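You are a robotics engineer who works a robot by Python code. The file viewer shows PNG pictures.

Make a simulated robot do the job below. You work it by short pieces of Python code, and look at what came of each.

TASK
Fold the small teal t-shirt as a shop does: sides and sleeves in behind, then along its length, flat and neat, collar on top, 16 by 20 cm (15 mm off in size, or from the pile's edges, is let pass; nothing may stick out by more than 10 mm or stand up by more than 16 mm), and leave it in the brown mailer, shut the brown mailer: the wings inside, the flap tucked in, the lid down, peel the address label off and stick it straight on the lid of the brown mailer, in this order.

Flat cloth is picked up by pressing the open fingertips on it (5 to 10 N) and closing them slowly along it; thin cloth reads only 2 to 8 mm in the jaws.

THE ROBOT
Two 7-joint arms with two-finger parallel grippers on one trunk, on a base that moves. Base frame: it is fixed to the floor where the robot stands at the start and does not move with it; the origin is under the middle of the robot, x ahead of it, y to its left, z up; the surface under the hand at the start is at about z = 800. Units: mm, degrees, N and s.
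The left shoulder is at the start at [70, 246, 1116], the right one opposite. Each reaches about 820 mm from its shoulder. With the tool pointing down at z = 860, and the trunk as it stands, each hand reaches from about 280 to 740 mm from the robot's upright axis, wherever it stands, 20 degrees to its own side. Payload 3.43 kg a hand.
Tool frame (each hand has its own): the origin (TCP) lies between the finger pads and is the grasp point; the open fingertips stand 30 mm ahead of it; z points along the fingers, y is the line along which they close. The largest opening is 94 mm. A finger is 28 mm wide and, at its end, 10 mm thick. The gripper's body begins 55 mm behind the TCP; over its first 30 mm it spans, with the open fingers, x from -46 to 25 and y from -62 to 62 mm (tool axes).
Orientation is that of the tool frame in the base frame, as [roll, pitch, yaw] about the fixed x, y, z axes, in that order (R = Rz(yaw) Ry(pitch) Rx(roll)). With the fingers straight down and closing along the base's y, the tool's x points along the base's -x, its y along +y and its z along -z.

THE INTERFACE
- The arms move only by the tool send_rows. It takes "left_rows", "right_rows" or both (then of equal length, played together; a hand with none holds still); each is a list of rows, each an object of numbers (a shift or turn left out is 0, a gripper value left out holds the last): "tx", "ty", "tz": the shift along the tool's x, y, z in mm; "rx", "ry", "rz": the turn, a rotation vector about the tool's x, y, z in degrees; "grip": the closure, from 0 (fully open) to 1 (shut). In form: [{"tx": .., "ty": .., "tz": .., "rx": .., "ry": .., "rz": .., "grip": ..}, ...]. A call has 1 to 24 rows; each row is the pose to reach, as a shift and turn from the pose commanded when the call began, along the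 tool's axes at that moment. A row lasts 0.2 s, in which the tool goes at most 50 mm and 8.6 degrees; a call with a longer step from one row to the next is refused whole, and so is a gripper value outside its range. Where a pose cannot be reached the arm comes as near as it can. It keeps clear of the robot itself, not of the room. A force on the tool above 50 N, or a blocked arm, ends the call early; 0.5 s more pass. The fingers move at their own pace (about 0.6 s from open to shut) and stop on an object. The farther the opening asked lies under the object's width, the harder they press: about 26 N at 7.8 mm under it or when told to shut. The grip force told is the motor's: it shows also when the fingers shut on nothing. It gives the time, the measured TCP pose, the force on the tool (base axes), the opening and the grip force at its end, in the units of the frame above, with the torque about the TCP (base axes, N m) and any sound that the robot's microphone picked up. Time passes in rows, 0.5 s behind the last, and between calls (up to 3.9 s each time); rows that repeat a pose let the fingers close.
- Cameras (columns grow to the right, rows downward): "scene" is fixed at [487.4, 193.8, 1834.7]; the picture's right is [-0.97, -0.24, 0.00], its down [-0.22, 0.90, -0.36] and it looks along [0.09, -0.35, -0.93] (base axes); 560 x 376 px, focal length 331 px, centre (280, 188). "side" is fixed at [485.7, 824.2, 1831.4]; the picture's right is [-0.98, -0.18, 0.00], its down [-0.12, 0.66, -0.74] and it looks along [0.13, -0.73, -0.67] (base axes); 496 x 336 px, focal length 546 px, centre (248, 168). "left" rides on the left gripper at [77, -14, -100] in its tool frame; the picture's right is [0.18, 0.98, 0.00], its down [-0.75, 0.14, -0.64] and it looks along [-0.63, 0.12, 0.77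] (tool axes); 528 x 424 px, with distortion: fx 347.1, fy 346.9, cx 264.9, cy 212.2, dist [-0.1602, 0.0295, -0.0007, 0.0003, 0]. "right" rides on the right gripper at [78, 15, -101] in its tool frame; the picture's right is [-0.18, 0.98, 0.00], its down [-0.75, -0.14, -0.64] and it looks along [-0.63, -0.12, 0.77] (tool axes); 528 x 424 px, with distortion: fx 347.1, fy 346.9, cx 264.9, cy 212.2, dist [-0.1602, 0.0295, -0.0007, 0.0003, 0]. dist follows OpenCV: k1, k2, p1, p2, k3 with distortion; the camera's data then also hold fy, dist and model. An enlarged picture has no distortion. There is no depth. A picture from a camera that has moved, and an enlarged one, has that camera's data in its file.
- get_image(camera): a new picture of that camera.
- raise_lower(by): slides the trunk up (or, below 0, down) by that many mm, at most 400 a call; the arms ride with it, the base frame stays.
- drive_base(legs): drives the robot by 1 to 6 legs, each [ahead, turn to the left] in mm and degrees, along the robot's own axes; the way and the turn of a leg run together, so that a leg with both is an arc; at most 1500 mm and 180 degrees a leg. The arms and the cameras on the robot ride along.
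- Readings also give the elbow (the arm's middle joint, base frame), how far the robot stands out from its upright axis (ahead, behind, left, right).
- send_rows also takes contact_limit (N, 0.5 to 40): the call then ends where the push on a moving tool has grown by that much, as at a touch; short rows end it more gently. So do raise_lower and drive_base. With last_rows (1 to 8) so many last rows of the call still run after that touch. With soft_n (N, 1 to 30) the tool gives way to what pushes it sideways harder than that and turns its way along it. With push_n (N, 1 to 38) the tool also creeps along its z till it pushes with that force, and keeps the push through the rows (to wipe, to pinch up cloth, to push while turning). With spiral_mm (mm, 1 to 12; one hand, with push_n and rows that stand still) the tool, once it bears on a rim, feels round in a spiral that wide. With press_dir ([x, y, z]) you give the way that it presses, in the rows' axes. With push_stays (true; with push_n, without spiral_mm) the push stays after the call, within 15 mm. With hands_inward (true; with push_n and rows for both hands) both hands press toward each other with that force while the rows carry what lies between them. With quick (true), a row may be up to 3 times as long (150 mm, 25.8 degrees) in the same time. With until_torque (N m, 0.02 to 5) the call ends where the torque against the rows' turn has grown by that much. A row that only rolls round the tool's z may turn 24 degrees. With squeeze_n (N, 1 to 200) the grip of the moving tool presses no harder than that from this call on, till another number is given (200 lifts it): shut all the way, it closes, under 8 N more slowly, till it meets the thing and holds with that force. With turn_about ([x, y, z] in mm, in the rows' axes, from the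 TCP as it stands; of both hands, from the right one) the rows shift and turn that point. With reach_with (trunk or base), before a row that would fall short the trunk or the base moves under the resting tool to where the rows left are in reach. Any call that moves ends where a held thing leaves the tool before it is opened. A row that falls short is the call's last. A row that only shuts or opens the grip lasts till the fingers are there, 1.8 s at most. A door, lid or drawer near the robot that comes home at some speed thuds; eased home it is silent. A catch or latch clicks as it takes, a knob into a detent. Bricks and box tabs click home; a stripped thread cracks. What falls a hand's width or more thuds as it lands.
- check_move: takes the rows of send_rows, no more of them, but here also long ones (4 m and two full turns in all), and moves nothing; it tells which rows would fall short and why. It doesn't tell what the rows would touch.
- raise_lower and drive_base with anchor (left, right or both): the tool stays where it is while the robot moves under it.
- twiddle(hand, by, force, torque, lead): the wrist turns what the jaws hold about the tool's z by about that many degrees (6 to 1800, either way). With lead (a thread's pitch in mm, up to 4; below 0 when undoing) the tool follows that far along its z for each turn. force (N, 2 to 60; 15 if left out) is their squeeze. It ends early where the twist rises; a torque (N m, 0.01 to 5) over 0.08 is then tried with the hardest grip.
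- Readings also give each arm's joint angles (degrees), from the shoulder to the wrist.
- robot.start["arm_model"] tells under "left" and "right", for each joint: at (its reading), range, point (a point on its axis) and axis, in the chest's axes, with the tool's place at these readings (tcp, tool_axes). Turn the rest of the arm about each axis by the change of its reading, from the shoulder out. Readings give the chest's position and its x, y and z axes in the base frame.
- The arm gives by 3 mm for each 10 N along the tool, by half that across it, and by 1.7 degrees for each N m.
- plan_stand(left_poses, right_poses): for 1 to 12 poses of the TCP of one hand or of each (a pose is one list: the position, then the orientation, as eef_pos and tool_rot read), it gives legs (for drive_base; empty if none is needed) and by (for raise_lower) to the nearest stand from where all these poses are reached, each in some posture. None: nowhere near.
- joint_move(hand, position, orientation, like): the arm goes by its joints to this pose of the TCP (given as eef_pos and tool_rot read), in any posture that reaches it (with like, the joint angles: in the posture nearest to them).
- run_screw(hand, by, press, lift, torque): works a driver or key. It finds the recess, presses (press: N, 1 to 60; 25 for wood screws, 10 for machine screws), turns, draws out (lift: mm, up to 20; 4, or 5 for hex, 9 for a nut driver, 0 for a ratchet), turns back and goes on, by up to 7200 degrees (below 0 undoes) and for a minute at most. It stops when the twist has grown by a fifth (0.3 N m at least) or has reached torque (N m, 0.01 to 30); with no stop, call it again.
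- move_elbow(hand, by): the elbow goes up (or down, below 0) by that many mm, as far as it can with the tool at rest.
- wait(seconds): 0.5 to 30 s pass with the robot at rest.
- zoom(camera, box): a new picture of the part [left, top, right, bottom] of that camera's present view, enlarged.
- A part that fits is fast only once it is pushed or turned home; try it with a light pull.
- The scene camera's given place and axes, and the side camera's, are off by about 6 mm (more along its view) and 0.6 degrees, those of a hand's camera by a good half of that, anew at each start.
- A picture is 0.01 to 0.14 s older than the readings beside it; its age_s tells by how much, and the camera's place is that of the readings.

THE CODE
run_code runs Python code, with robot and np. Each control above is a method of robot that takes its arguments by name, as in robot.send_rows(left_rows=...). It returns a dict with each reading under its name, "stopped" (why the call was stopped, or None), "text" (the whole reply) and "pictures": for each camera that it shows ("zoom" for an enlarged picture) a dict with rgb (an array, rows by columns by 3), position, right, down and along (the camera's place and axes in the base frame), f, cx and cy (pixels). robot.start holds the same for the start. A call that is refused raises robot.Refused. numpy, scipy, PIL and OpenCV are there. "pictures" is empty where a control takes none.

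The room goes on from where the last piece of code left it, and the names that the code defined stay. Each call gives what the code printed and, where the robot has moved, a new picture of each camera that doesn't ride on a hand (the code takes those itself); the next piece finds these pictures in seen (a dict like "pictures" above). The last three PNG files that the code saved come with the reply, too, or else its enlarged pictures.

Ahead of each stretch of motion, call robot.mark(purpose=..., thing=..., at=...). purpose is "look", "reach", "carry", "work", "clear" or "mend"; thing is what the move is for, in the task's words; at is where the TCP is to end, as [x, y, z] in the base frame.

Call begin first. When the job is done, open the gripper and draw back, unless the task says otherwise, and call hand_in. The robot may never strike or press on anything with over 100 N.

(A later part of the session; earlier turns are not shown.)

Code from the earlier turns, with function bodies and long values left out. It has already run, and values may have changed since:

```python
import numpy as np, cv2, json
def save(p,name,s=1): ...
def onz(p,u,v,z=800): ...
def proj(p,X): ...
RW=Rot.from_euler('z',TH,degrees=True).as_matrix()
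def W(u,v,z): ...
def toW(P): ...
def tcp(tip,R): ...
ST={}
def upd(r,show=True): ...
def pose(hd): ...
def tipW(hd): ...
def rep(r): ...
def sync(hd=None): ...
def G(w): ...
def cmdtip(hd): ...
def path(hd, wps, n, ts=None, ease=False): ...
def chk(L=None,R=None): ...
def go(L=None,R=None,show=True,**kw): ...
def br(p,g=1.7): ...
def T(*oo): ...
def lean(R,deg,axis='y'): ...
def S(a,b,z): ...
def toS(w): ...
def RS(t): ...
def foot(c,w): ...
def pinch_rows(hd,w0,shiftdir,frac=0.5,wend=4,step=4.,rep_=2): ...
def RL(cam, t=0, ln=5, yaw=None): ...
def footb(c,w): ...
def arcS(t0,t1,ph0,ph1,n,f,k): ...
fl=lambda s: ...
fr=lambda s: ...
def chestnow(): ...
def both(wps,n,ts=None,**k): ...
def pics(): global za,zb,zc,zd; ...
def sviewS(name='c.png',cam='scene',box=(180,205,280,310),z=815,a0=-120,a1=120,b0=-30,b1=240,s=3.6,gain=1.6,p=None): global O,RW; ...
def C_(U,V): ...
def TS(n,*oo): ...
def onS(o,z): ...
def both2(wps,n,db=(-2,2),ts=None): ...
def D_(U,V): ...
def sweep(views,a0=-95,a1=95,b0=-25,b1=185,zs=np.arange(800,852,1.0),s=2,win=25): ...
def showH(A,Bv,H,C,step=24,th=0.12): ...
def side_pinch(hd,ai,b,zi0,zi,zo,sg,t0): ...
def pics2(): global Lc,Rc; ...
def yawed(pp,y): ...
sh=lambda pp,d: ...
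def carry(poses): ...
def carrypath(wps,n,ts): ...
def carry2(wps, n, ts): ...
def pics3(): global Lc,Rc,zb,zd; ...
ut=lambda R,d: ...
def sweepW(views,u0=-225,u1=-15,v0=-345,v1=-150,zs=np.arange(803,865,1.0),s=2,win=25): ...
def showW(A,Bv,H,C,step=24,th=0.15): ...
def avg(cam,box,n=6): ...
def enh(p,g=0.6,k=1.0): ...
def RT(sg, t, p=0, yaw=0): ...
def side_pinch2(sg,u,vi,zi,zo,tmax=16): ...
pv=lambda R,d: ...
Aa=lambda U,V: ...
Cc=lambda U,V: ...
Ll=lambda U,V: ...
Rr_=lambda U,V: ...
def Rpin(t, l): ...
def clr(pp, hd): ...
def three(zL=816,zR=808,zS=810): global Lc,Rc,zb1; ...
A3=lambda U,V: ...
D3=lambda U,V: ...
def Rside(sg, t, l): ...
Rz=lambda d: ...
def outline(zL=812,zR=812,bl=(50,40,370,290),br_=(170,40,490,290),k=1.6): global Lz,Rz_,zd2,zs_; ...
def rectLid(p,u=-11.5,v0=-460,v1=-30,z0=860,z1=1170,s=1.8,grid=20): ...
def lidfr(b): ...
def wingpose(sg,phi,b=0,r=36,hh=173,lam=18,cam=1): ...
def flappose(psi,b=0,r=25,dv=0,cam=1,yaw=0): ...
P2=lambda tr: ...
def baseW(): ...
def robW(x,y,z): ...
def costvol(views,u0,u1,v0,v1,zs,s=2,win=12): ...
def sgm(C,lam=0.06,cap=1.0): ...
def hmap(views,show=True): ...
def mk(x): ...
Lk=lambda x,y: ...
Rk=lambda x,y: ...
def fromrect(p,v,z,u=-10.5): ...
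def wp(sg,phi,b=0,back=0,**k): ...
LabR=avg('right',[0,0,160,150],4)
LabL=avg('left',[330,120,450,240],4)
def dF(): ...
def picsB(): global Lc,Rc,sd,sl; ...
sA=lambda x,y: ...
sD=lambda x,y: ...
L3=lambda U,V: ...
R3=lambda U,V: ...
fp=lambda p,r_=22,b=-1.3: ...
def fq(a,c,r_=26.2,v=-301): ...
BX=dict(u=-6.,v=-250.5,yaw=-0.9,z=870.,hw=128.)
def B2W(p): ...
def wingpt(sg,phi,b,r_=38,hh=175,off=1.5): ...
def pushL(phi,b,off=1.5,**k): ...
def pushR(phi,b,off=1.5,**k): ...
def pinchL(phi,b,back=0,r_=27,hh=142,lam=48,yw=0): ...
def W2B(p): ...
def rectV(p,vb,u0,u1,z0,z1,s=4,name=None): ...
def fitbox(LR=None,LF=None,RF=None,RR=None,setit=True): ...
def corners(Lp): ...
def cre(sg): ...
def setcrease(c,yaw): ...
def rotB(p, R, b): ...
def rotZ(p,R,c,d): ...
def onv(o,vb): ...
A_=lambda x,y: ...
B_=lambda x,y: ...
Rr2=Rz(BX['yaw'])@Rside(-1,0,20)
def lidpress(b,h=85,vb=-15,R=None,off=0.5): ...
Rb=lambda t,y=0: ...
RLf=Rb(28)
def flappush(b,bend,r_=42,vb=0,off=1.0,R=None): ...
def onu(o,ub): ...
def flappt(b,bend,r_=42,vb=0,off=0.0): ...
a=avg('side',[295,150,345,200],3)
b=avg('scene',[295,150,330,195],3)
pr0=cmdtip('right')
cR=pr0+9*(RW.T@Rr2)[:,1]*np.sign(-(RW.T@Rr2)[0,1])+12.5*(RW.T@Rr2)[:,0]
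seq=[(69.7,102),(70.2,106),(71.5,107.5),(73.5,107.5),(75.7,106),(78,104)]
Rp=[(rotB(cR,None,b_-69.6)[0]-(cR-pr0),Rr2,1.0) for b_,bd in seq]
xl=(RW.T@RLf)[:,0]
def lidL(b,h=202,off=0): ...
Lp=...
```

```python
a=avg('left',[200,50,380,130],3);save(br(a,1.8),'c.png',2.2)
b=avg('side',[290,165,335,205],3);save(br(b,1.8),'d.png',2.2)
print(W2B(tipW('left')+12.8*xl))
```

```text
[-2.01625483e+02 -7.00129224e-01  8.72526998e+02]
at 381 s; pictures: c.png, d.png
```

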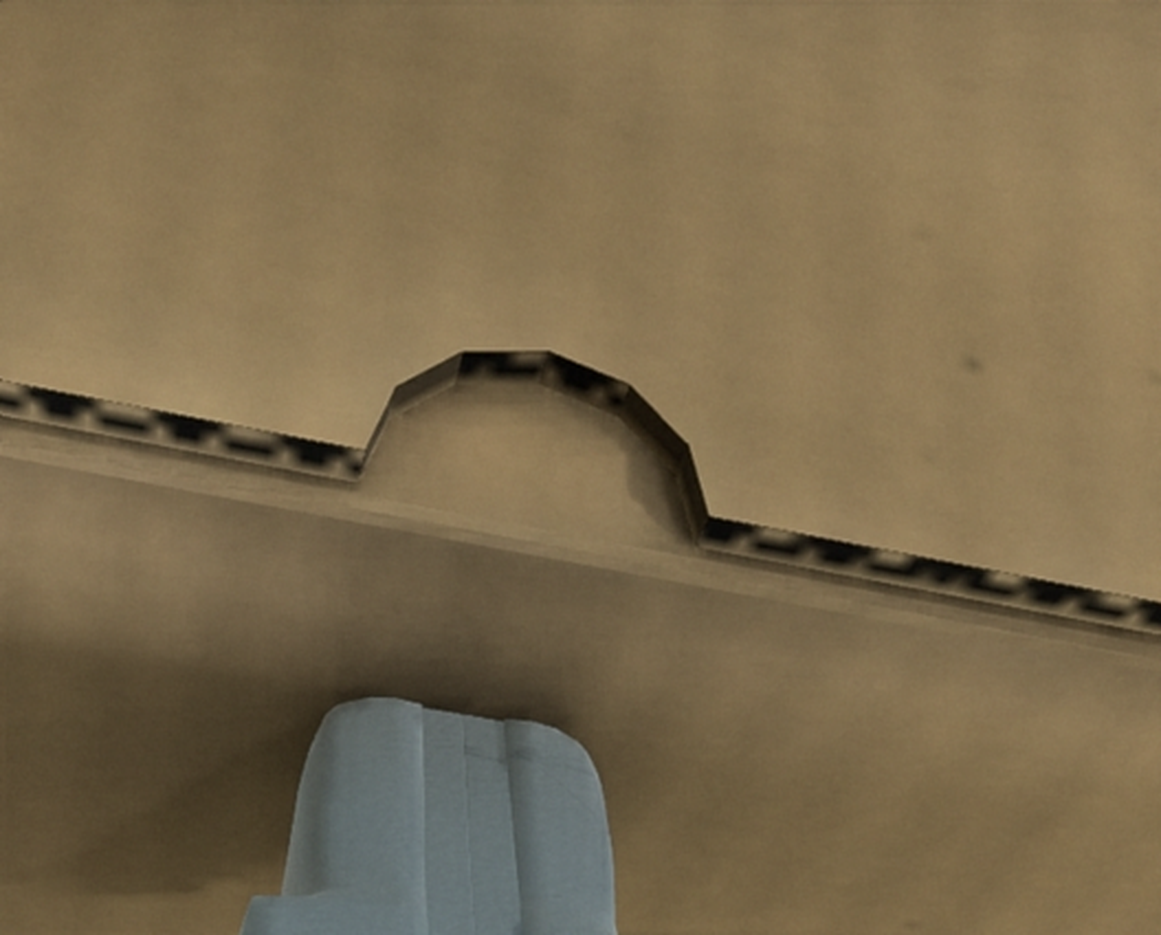

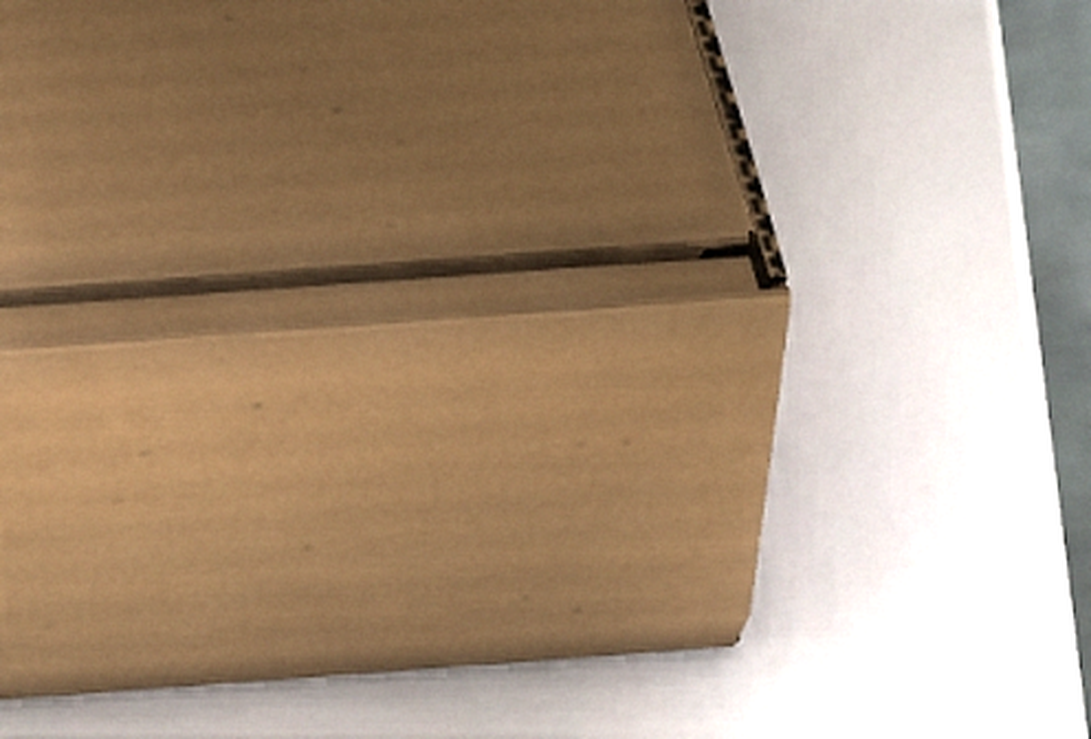

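```python
p=cmdtip('left')
go([(p+[0,0,-d],RLf,1.0) for d in(1,2,3,3,3)],contact_limit=5)
a=avg('left',[200,50,380,130],3);save(br(a,1.8),'c.png',1.6)
s1=avg('scene',[163,88,223,143],4);s2=avg('side',[135,100,201,162],4)
save(np.hstack([br(s1,1.3)[:336],br(s2,1.3)[:336]]),'a.png',2)
save(np.hstack([br(LabR,1.2),br(LabL,1.2)]) if LabR['rgb'].shape[0]==LabL['rgb'].shape[0] else br(LabR,1.2),'b.png',1.5)
```

```text
t 381.9 stopped: None base [67.0, -399.7, 8.4] chest z 1253.9
  extra {'left_mean force': [2.43, -0.48, 2.33], 'right_mean force': [0.25, -0.97, 0.55], "left joints allow a turn about the tool's z of": [310.0, -80.0], 'stops so far': 1}
  left tip [-179.3 -268.2  874.8] z [ 0.47  0.07 -0.88] x [-0.87 -0.13 -0.47] F [ 2.4 -0.9  2.2] w 0.0 gf 18.2 q [53, 15, 96, 97, -119, -109, 124] elb [-363.   41. 1084.]
  right tip [ -65.9 -253.7  890.1] z [-0.05  0.34 -0.94] x [ 0.14 -0.93 -0.34] F [ 0.2 -1.   0.5] w 0.0 gf 18.0 q [90, 6, 54, 52, -28, -63, -52] elb [-303. -503. 1239.]
at 382 s; pictures: scene, side, c.png, b.png
```

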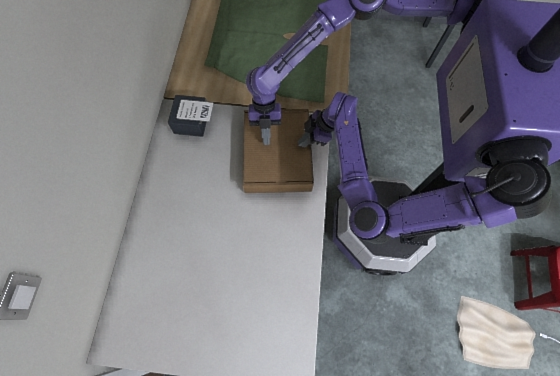

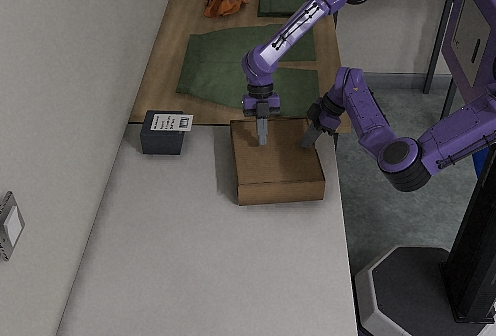

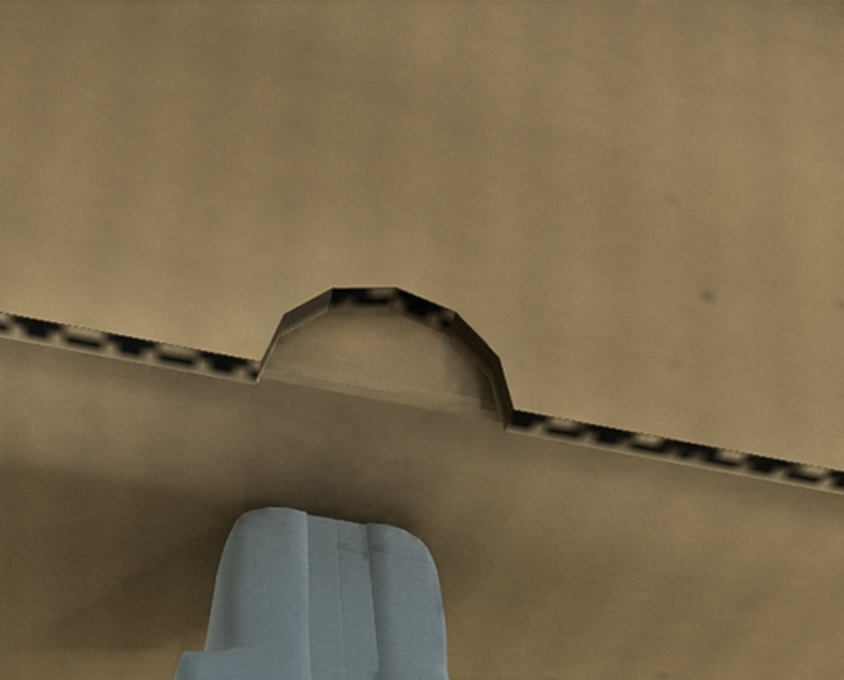

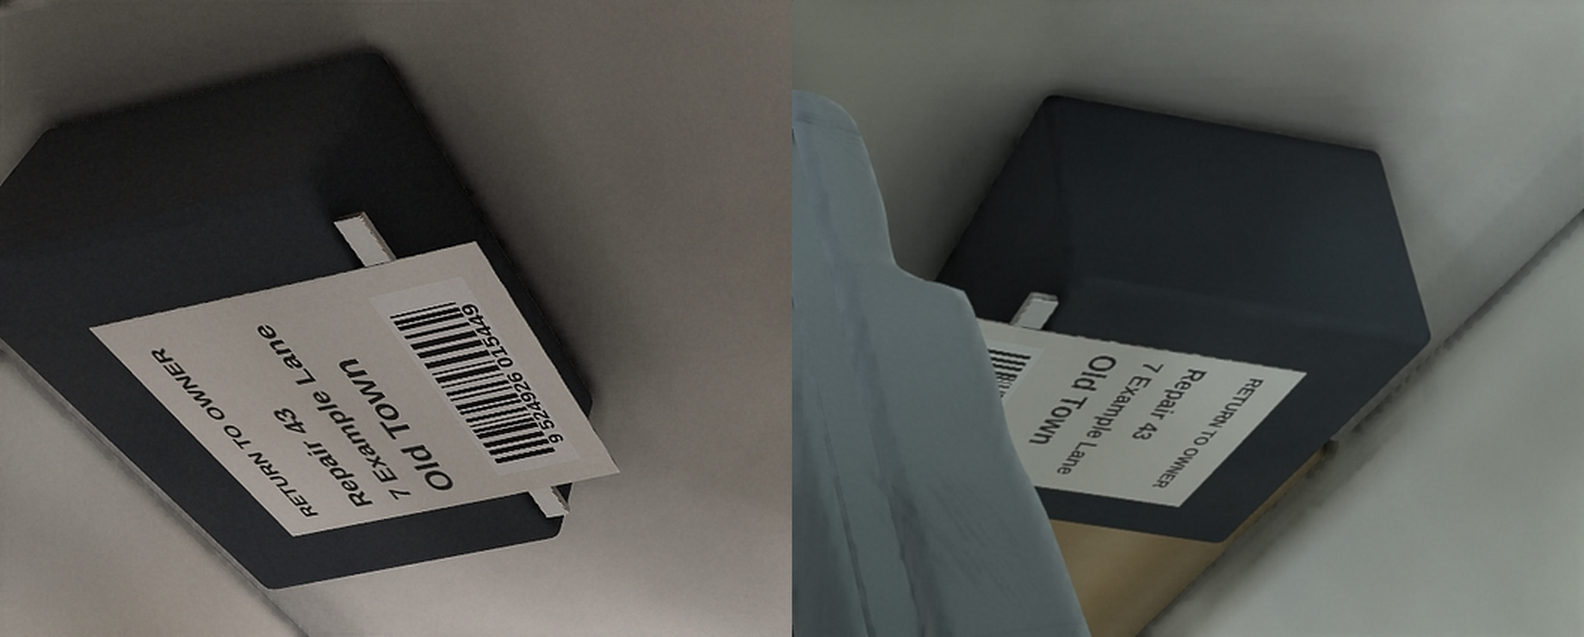

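```python
save(br(s1,1.2),'a.png',2.4);save(br(s2,1.2),'b.png',2.4);save(br(LabR,2.6),'c.png',2.4)
```

```text
at 382 s; pictures: a.png, b.png, c.png
```

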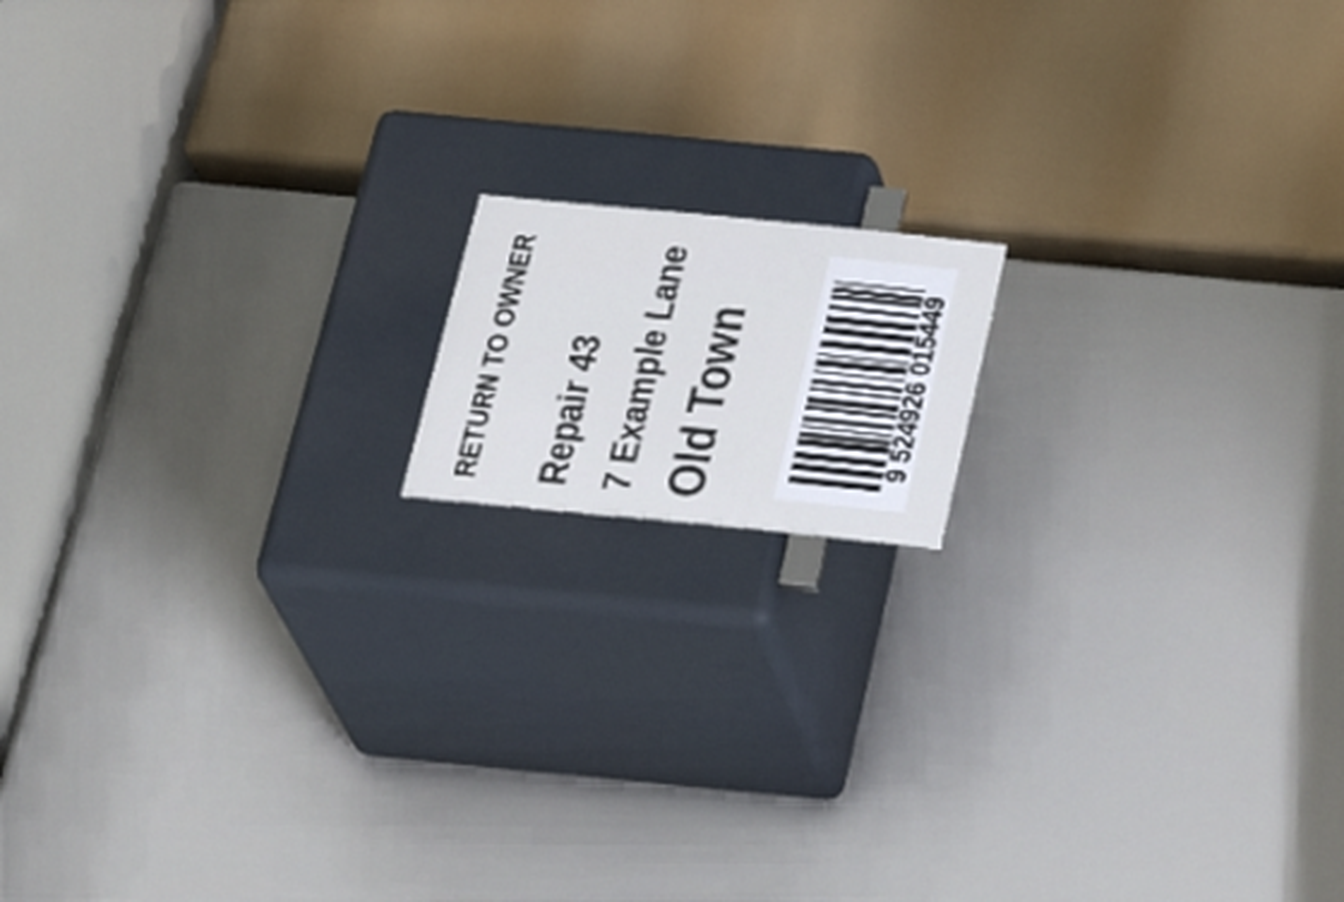

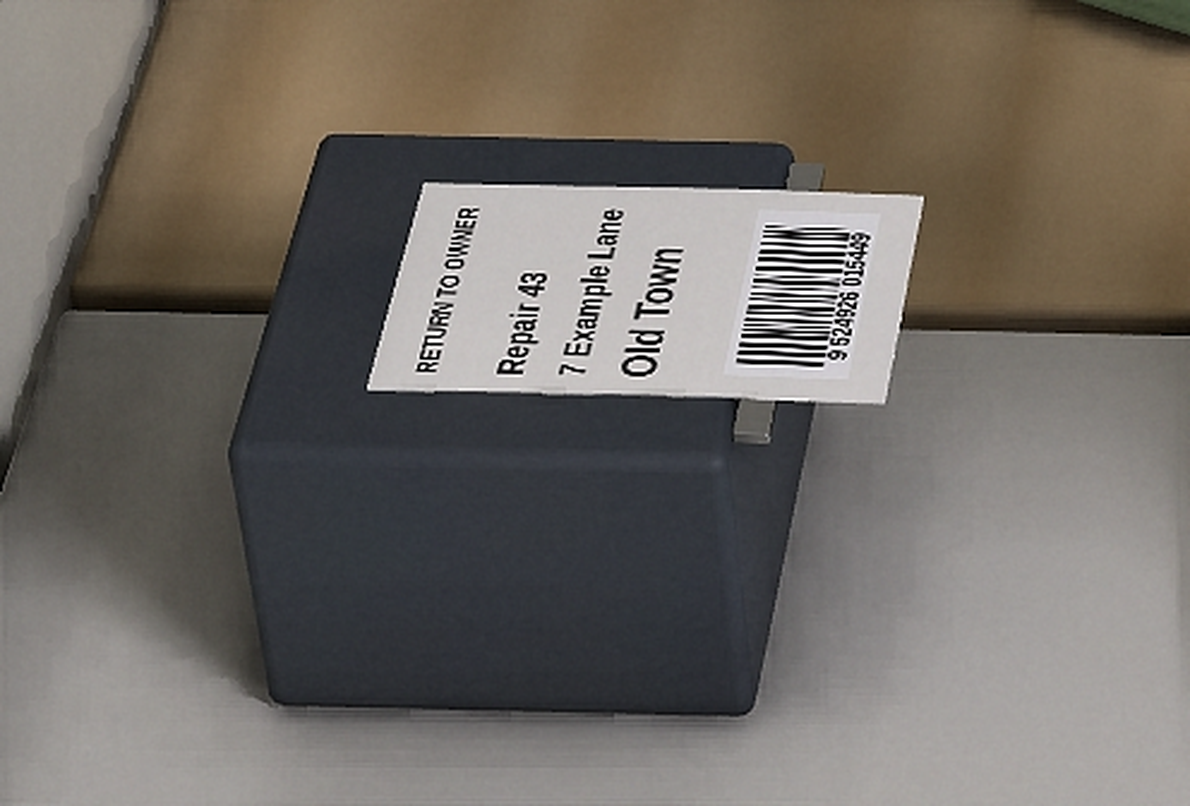

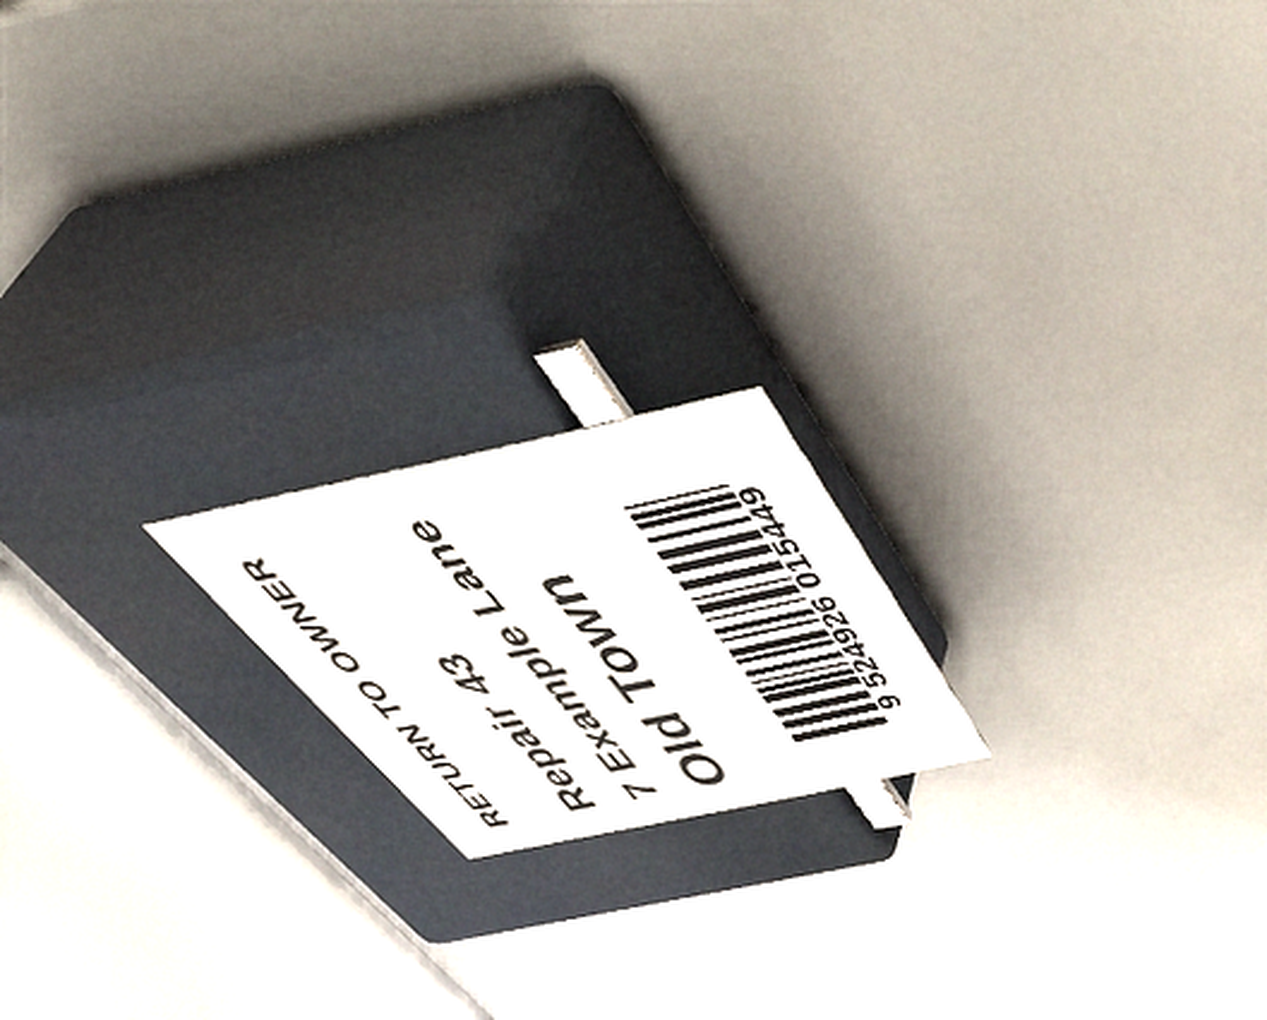

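```python
S1=lambda x,y:(s1,x/2.4,y/2.4);S2=lambda x,y:(s2,x/2.4,y/2.4);LR_=lambda x,y:(LabR,x/2.4,y/2.4)
for nm,a_,b_,c_ in [('near R',(1008,244),(924,196),(762,386)),('near L',(941,550),(886,404),(991,757)),('far R',(479,194),(423,182),(142,525)),('far L',(400,497),(367,391),(468,859)),
 ('bar R front',(908,189),(824,164),(578,345)),('bar R back',(871,186),(791,163),(533,355)),('bar L front',(816,586),(768,436),(908,820)),('bar L back',(779,582),(733,434),(874,829))]:
    print(nm,end=' ');T(S1(*a_),S2(*b_),LR_(*c_));print('    fixed only',end=' ');T(S1(*a_),S2(*b_))
print('block bottom front L',toW(onz(*S1(843,797),800)).round(1),toW(onz(*S2(755,715),800)).round(1),'R',toW(onz(*LR_(612,80),800)).round(1))
print('block bottom back L',toW(onz(*S1(362,753),800)).round(1),toW(onz(*S2(272,704),800)).round(1))
print(toW(LabR['position']))
```

```text
near R [ 138.3 -396.8  875.6] [0.4, 0.7, 0.9]
    fixed only [ 139.  -397.9  874.7] [0.2, 0.2]
near L [ 138.4 -320.9  875.4] [0.2, 0.3, 0.4]
    fixed only [ 138.7 -321.2  875.2] [0.1, 0.1]
far R [ 252.  -396.6  876.2] [0.5, 0.8, 1.2]
    fixed only [ 252.5 -396.8  876.5] [0.2, 0.2]
far L [ 252.  -320.7  875.7] [0.5, 0.4, 0.8]
    fixed only [ 252.5 -321.1  875.7] [0.0, 0.0]
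bar R front [ 162.3 -408.5  875.3] [0.4, 0.8, 0.9]
    fixed only [ 163.  -409.8  874.3] [0.3, 0.3]
bar R back [ 170.  -408.5  875.3] [0.3, 0.6, 0.8]
    fixed only [ 170.6 -409.2  874.9] [0.2, 0.2]
bar L front [ 162.7 -309.7  874.7] [0.3, 0.5, 0.6]
    fixed only [ 163.2 -310.5  874. ] [0.1, 0.1]
bar L back [ 170.2 -309.5  875.2] [0.3, 0.5, 0.7]
    fixed only [ 170.8 -310.3  874.6] [0.1, 0.1]
block bottom front L [ 171.8 -302.9  800. ] [ 171.5 -303.8  800. ] R [ 170.9 -416.3  800. ]
block bottom back L [ 278.8 -302.2  800. ] [ 280.  -303.7  800. ]
[ -26.10893359 -539.87833346 1180.54089244]
at 382 s; pictures: none, as the robot has not moved
```

```python
PL=35.
Rlab=Rside(-1,90-PL,0);zl_=(RW.T@Rlab)[:,2];tipG=np.array([158,-358.7,877.8])
RLp=Rz(BX['yaw'])@Rside(1,0,0)
Lp=path('left',[(cmdtip('left')+[-3,4,22],None,None),(np.array([-150,-135,940.]),RLp,None)],15,ts=[2,15])
pre=tipG-62*zl_-[90,0,0]
Rp=path('right',[(cmdtip('right')+[4,-8,12],None,None),(pre,Rlab,40)],15,ts=[3,15])
print(pre,(RW.T@Rlab).round(2).T)
robot.mark(purpose="reach",thing="address label",at=[float(x) for x in tcp(W(*tipG),Rlab)])
if chk(Lp,Rp):
    go(Lp,Rp);picsB()
```

```text
[  17.21257325 -358.7         913.36173905] [[-0.   -1.    0.  ]
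 [-0.57  0.   -0.82]
 [ 0.82 -0.   -0.57]]
every row is in reach
t 386.0 stopped: None base [67.0, -399.7, 8.4] chest z 1252.8
  extra {"left joints allow a turn about the tool's z of": [190.0, -160.0], "right joints allow a turn about the tool's z of": [180.0, -80.0], 'stops so far': 1}
  left tip [-150.2 -135.4  939.9] z [-0. -0. -1.] x [-0.13  0.99 -0.  ] F [-0.6 -0.  -0.2] w 0.0 gf 18.4 q [64, 32, 108, 93, -73, -116, 12] elb [-358.  128. 1146.]
  right tip [  17.3 -358.1  914. ] z [ 0.82  0.   -0.57] x [-0. -1. -0.] F [-1.8 -3.2 -0.6] w 40.0 gf 0.1 q [105, 5, 28, 86, -139, -48, 58] elb [-306. -508. 1304.]
at 386 s; pictures: scene, side, b.png, a.png
```

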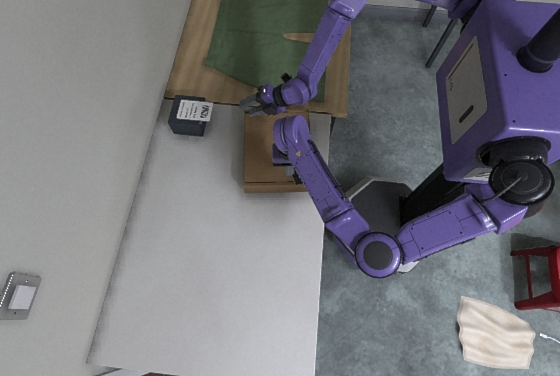

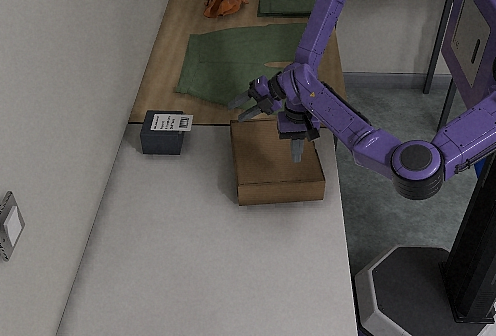

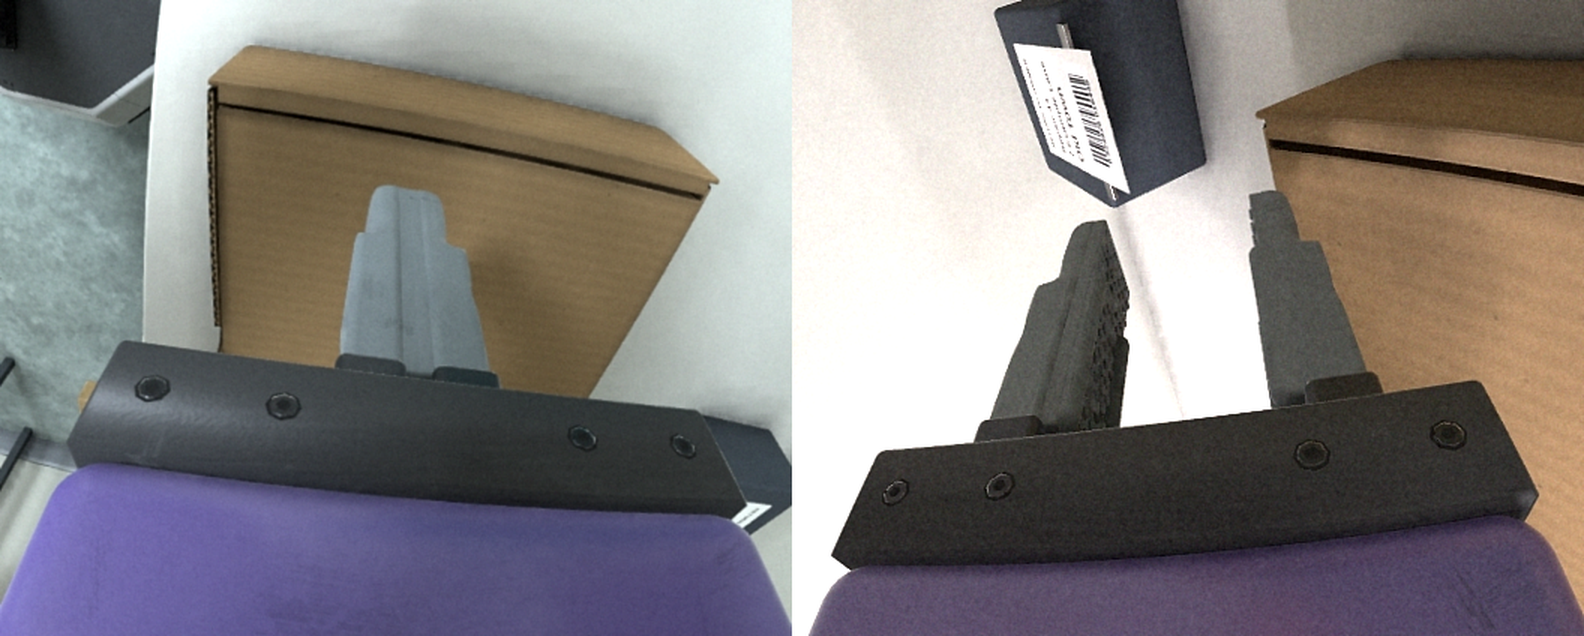

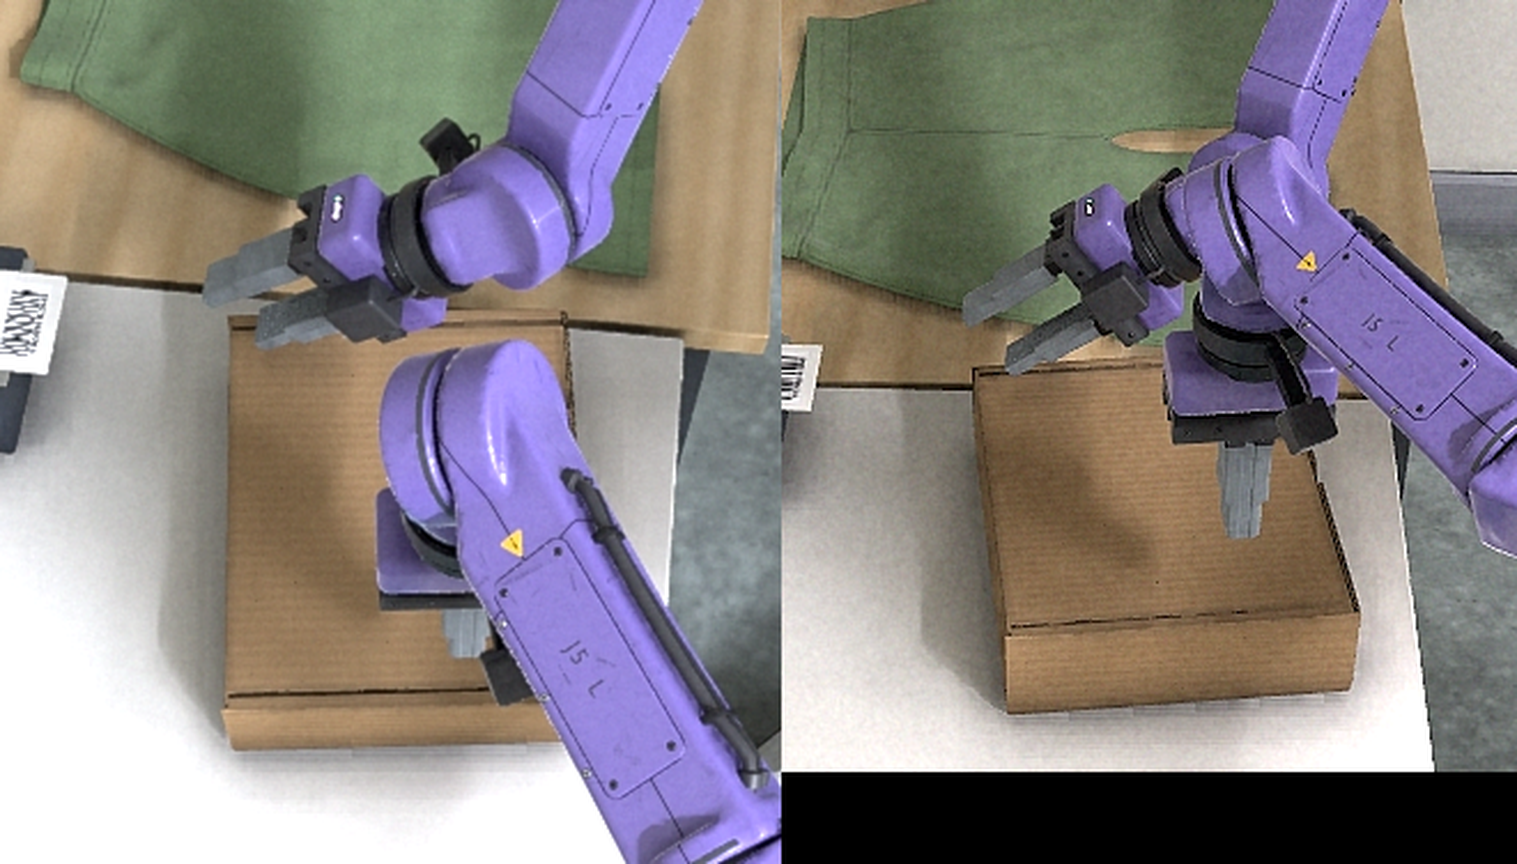

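```python
r=robot.drive_base(legs=[[88,0]]);upd(r,False);rep(r);sync('left');sync('right');print(baseW())
R1=avg('right',[100,0,400,240],3);save(br(R1,1.0),'a.png',2.4)
for nm,X in [('near R',[138.3,-396.8,875.6]),('near L',[138.4,-320.9,875.4]),('far R',[252,-396.6,876]),('far L',[252,-320.7,875.7]),('bar R',[162.3,-408.5,875.3])]:
    print(nm,(proj(R1,W(*X))*2.4).round(0))
```

```text
t 388.0 stopped: None base [148.4, -385.2, 8.3] chest z 1252.8
  extra {'stops so far': 1}
  left tip [ -61.1 -135.1  939.8] z [-0. -0. -1.] x [-0.14  0.99  0.  ] F [ 0.3  0.5 -0.5] w 0.0 gf 18.0 q [64, 32, 108, 93, -73, -116, 13] elb [-269.  128. 1146.]
  right tip [ 106.2 -358.   913.5] z [ 0.82  0.   -0.58] x [ 0. -1. -0.] F [-1.6 -3.8 -0.2] w 40.0 gf 0.1 q [105, 5, 28, 86, -140, -48, 58] elb [-217. -508. 1304.]
(np.float64(-579.3365272754849), np.float64(-248.47172508030243), 0.0)
near R [728. 231.]
near L [812. 742.]
far R [365. 177.]
far L [486. 558.]
bar R [607. 117.]
at 388 s; pictures: scene, side, a.png
```

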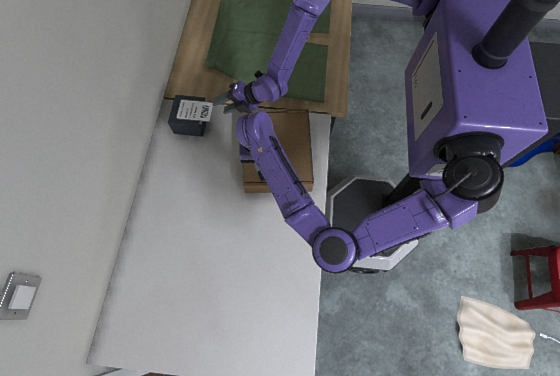

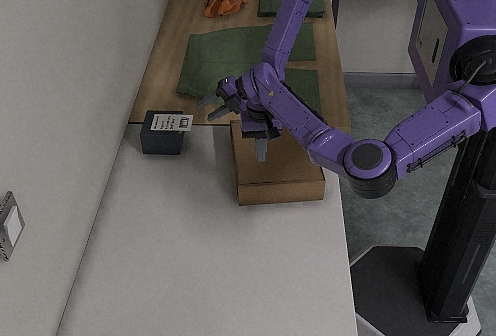

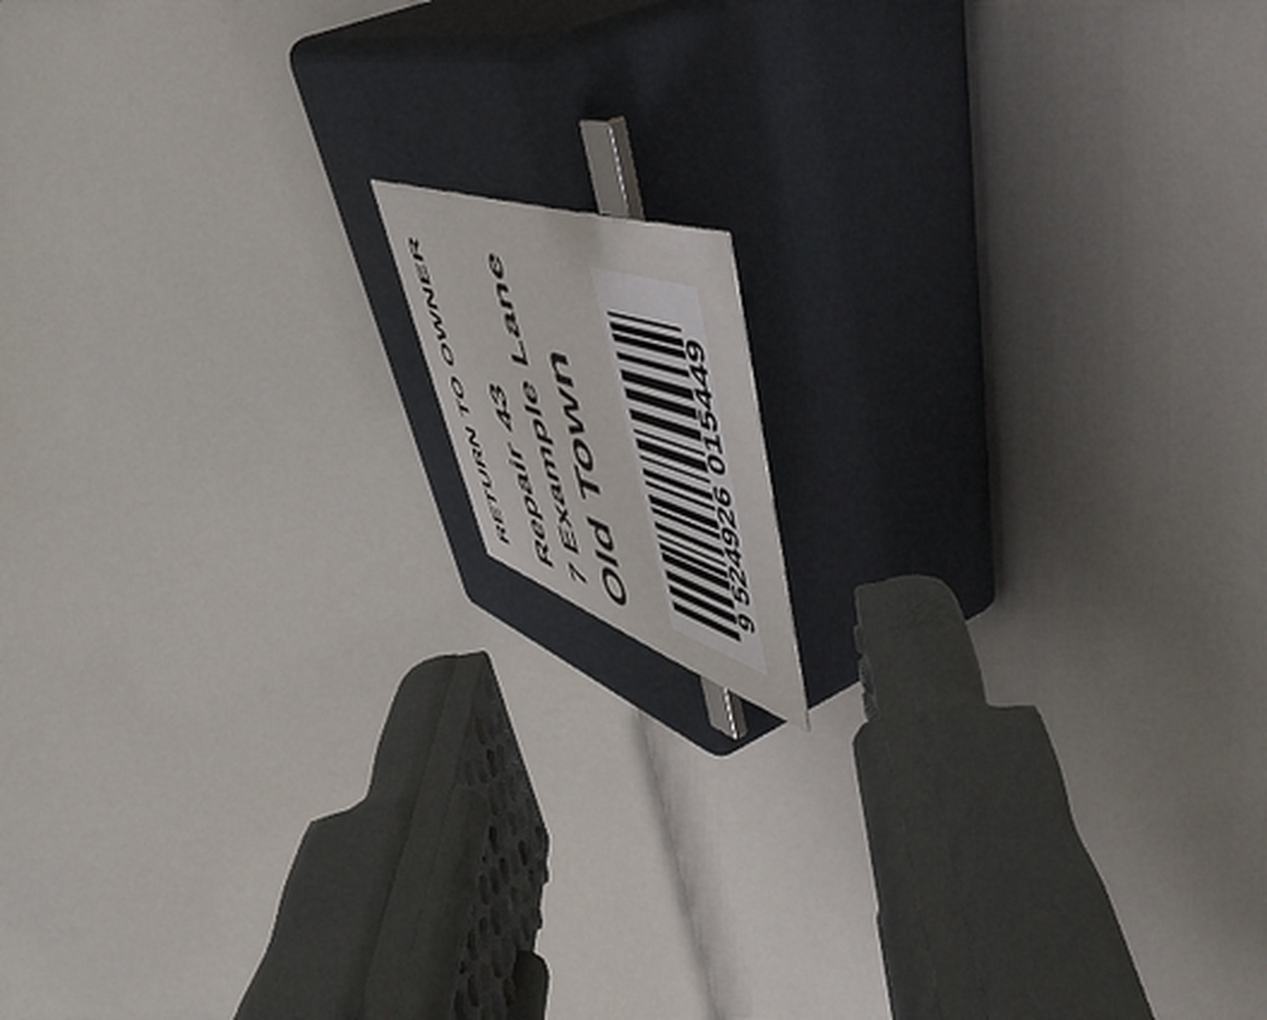

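```python
Rp=path('right',[(tipG-28*zl_+[0,0,-1],Rlab,40),(tipG,Rlab,34)],6,ts=[3,6])
if chk(None,Rp):
    go(None,Rp)
def picsL(box=[130,20,400,260]):
    global R1,s1,s2
    R1=avg('right',box,2);s1=avg('scene',[163,70,243,143],2);s2=avg('side',[135,70,225,162],2)
    save(br(R1,1.1),'a.png',2);save(np.hstack([br(s1,1.2)[:336],br(s2,1.2)[:336]]),'b.png',1.8)
picsL()
```

```text
every row is in reach
t 389.7 stopped: None base [148.5, -385.2, 8.3] chest z 1252.8
  extra {"right joints allow a turn about the tool's z of": [180.0, -260.0], 'stops so far': 1}
  left tip [ -60.7 -134.9  939.8] z [-0. -0. -1.] x [-0.14  0.99  0.  ] F [-0.1  0.  -0.5] w 0.0 gf 18.6 q [64, 32, 108, 93, -73, -116, 13] elb [-269.  128. 1146.]
  right tip [ 158.4 -359.   878.3] z [ 0.82  0.   -0.58] x [-0. -1. -0.] F [-2.2 -3.5 -0.1] w 34.0 gf 0.1 q [95, 0, 26, 65, -139, -37, 51] elb [-213. -484. 1251.]
at 390 s; pictures: scene, side, a.png, b.png
```

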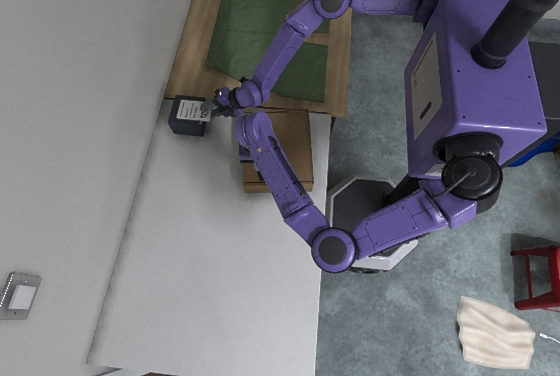

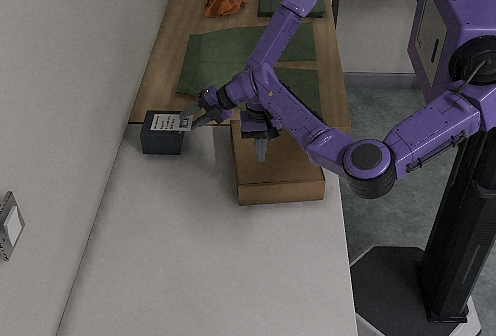

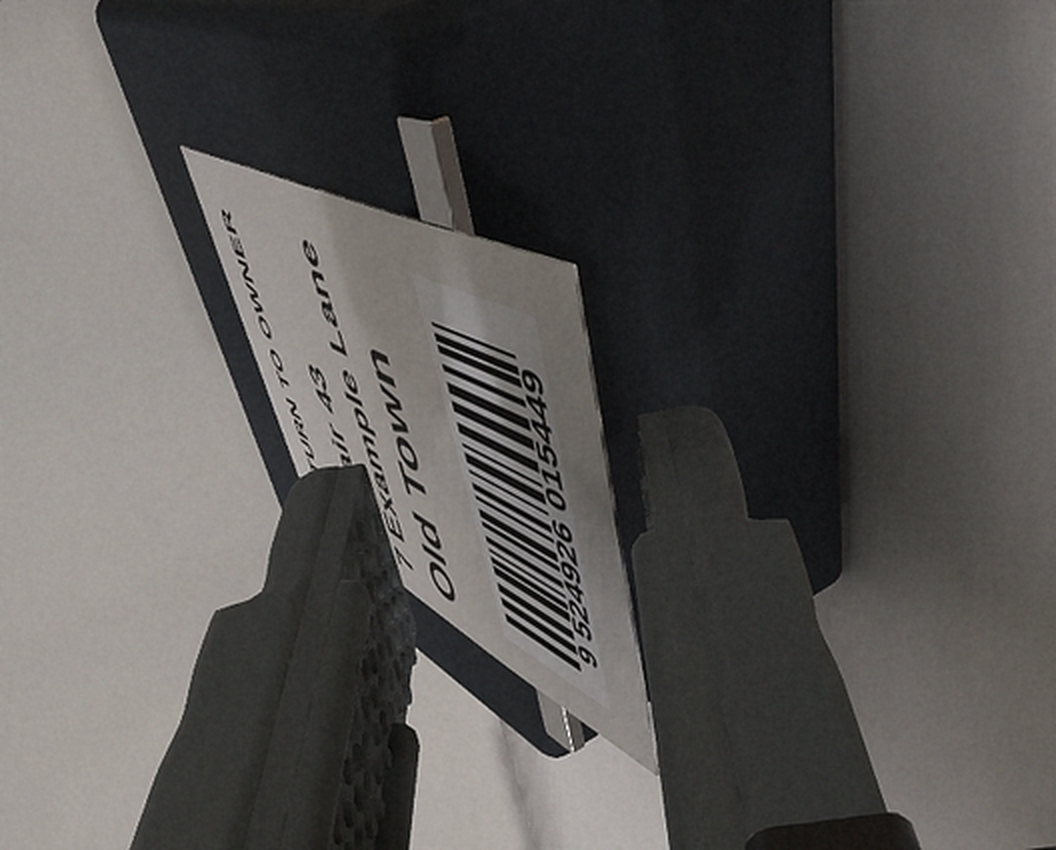

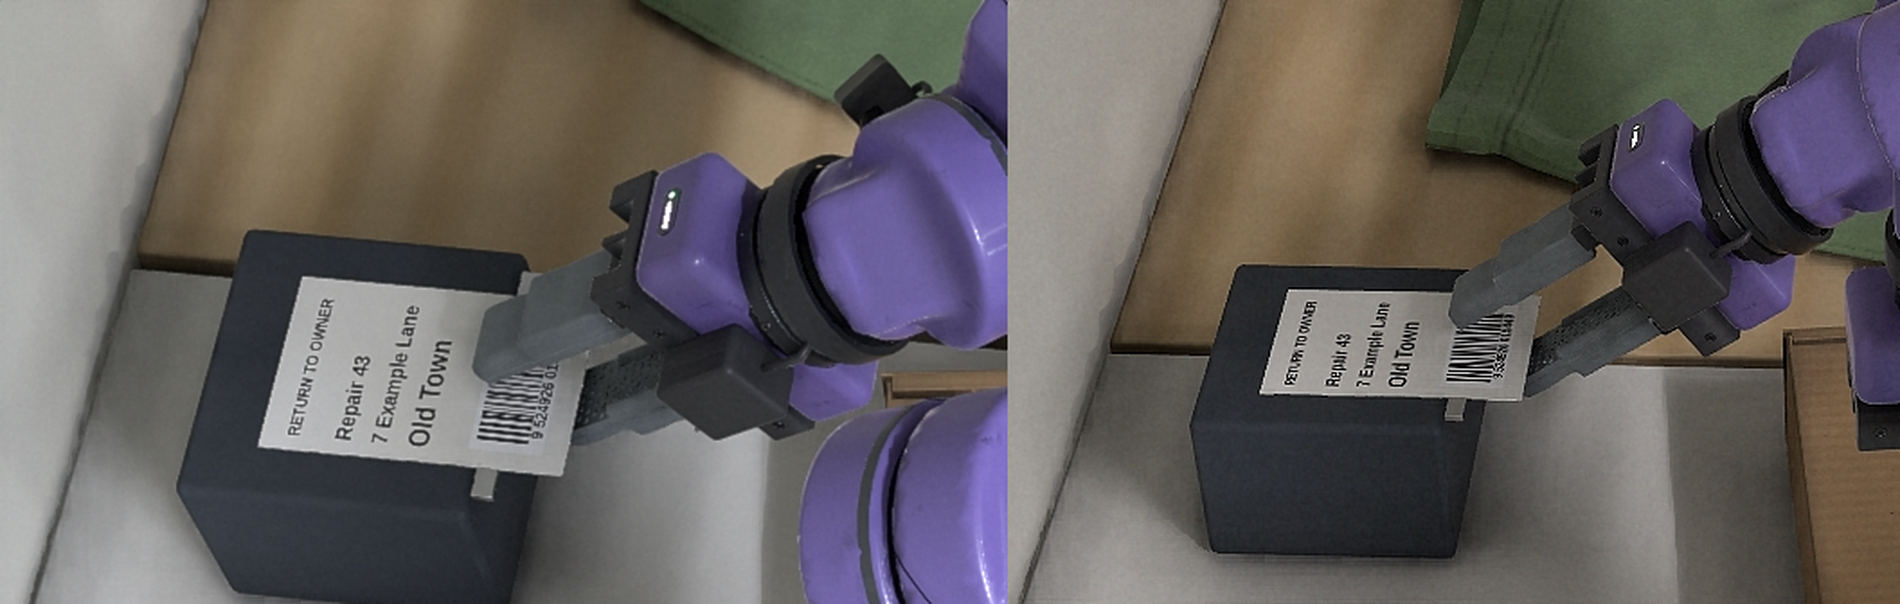

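```python
F0R=np.array(ST['right_ft_force'])
go(None,[(tipG,Rlab,G(w_)) for w_ in(26,19,12,6,0,0,0)]);picsL()
```

```text
!! right off by 6.7
t 392.1 stopped: None base [148.5, -385.2, 8.3] chest z 1252.9
  extra {'left_mean force': [-0.24, -0.04, -0.41], 'right_mean force': [-1.54, -3.92, 2.41], "right joints allow a turn about the tool's z of": [180.0, -260.0], 'stops so far': 1}
  left tip [ -62.3 -134.8  940.5] z [-0. -0. -1.] x [-0.14  0.99  0.  ] F [-0.4  0.1 -0.2] w 0.0 gf 18.2 q [64, 32, 108, 93, -73, -116, 13] elb [-269.  128. 1146.]
  right tip [ 159.4 -358.7  885. ] z [ 0.83  0.   -0.55] x [-0. -1. -0.] F [-1.  -4.4  9.2] w 2.1 gf 26.6 q [95, 1, 26, 65, -141, -38, 53] elb [-213. -486. 1252.]
at 392 s; pictures: scene, side, a.png, b.png
```

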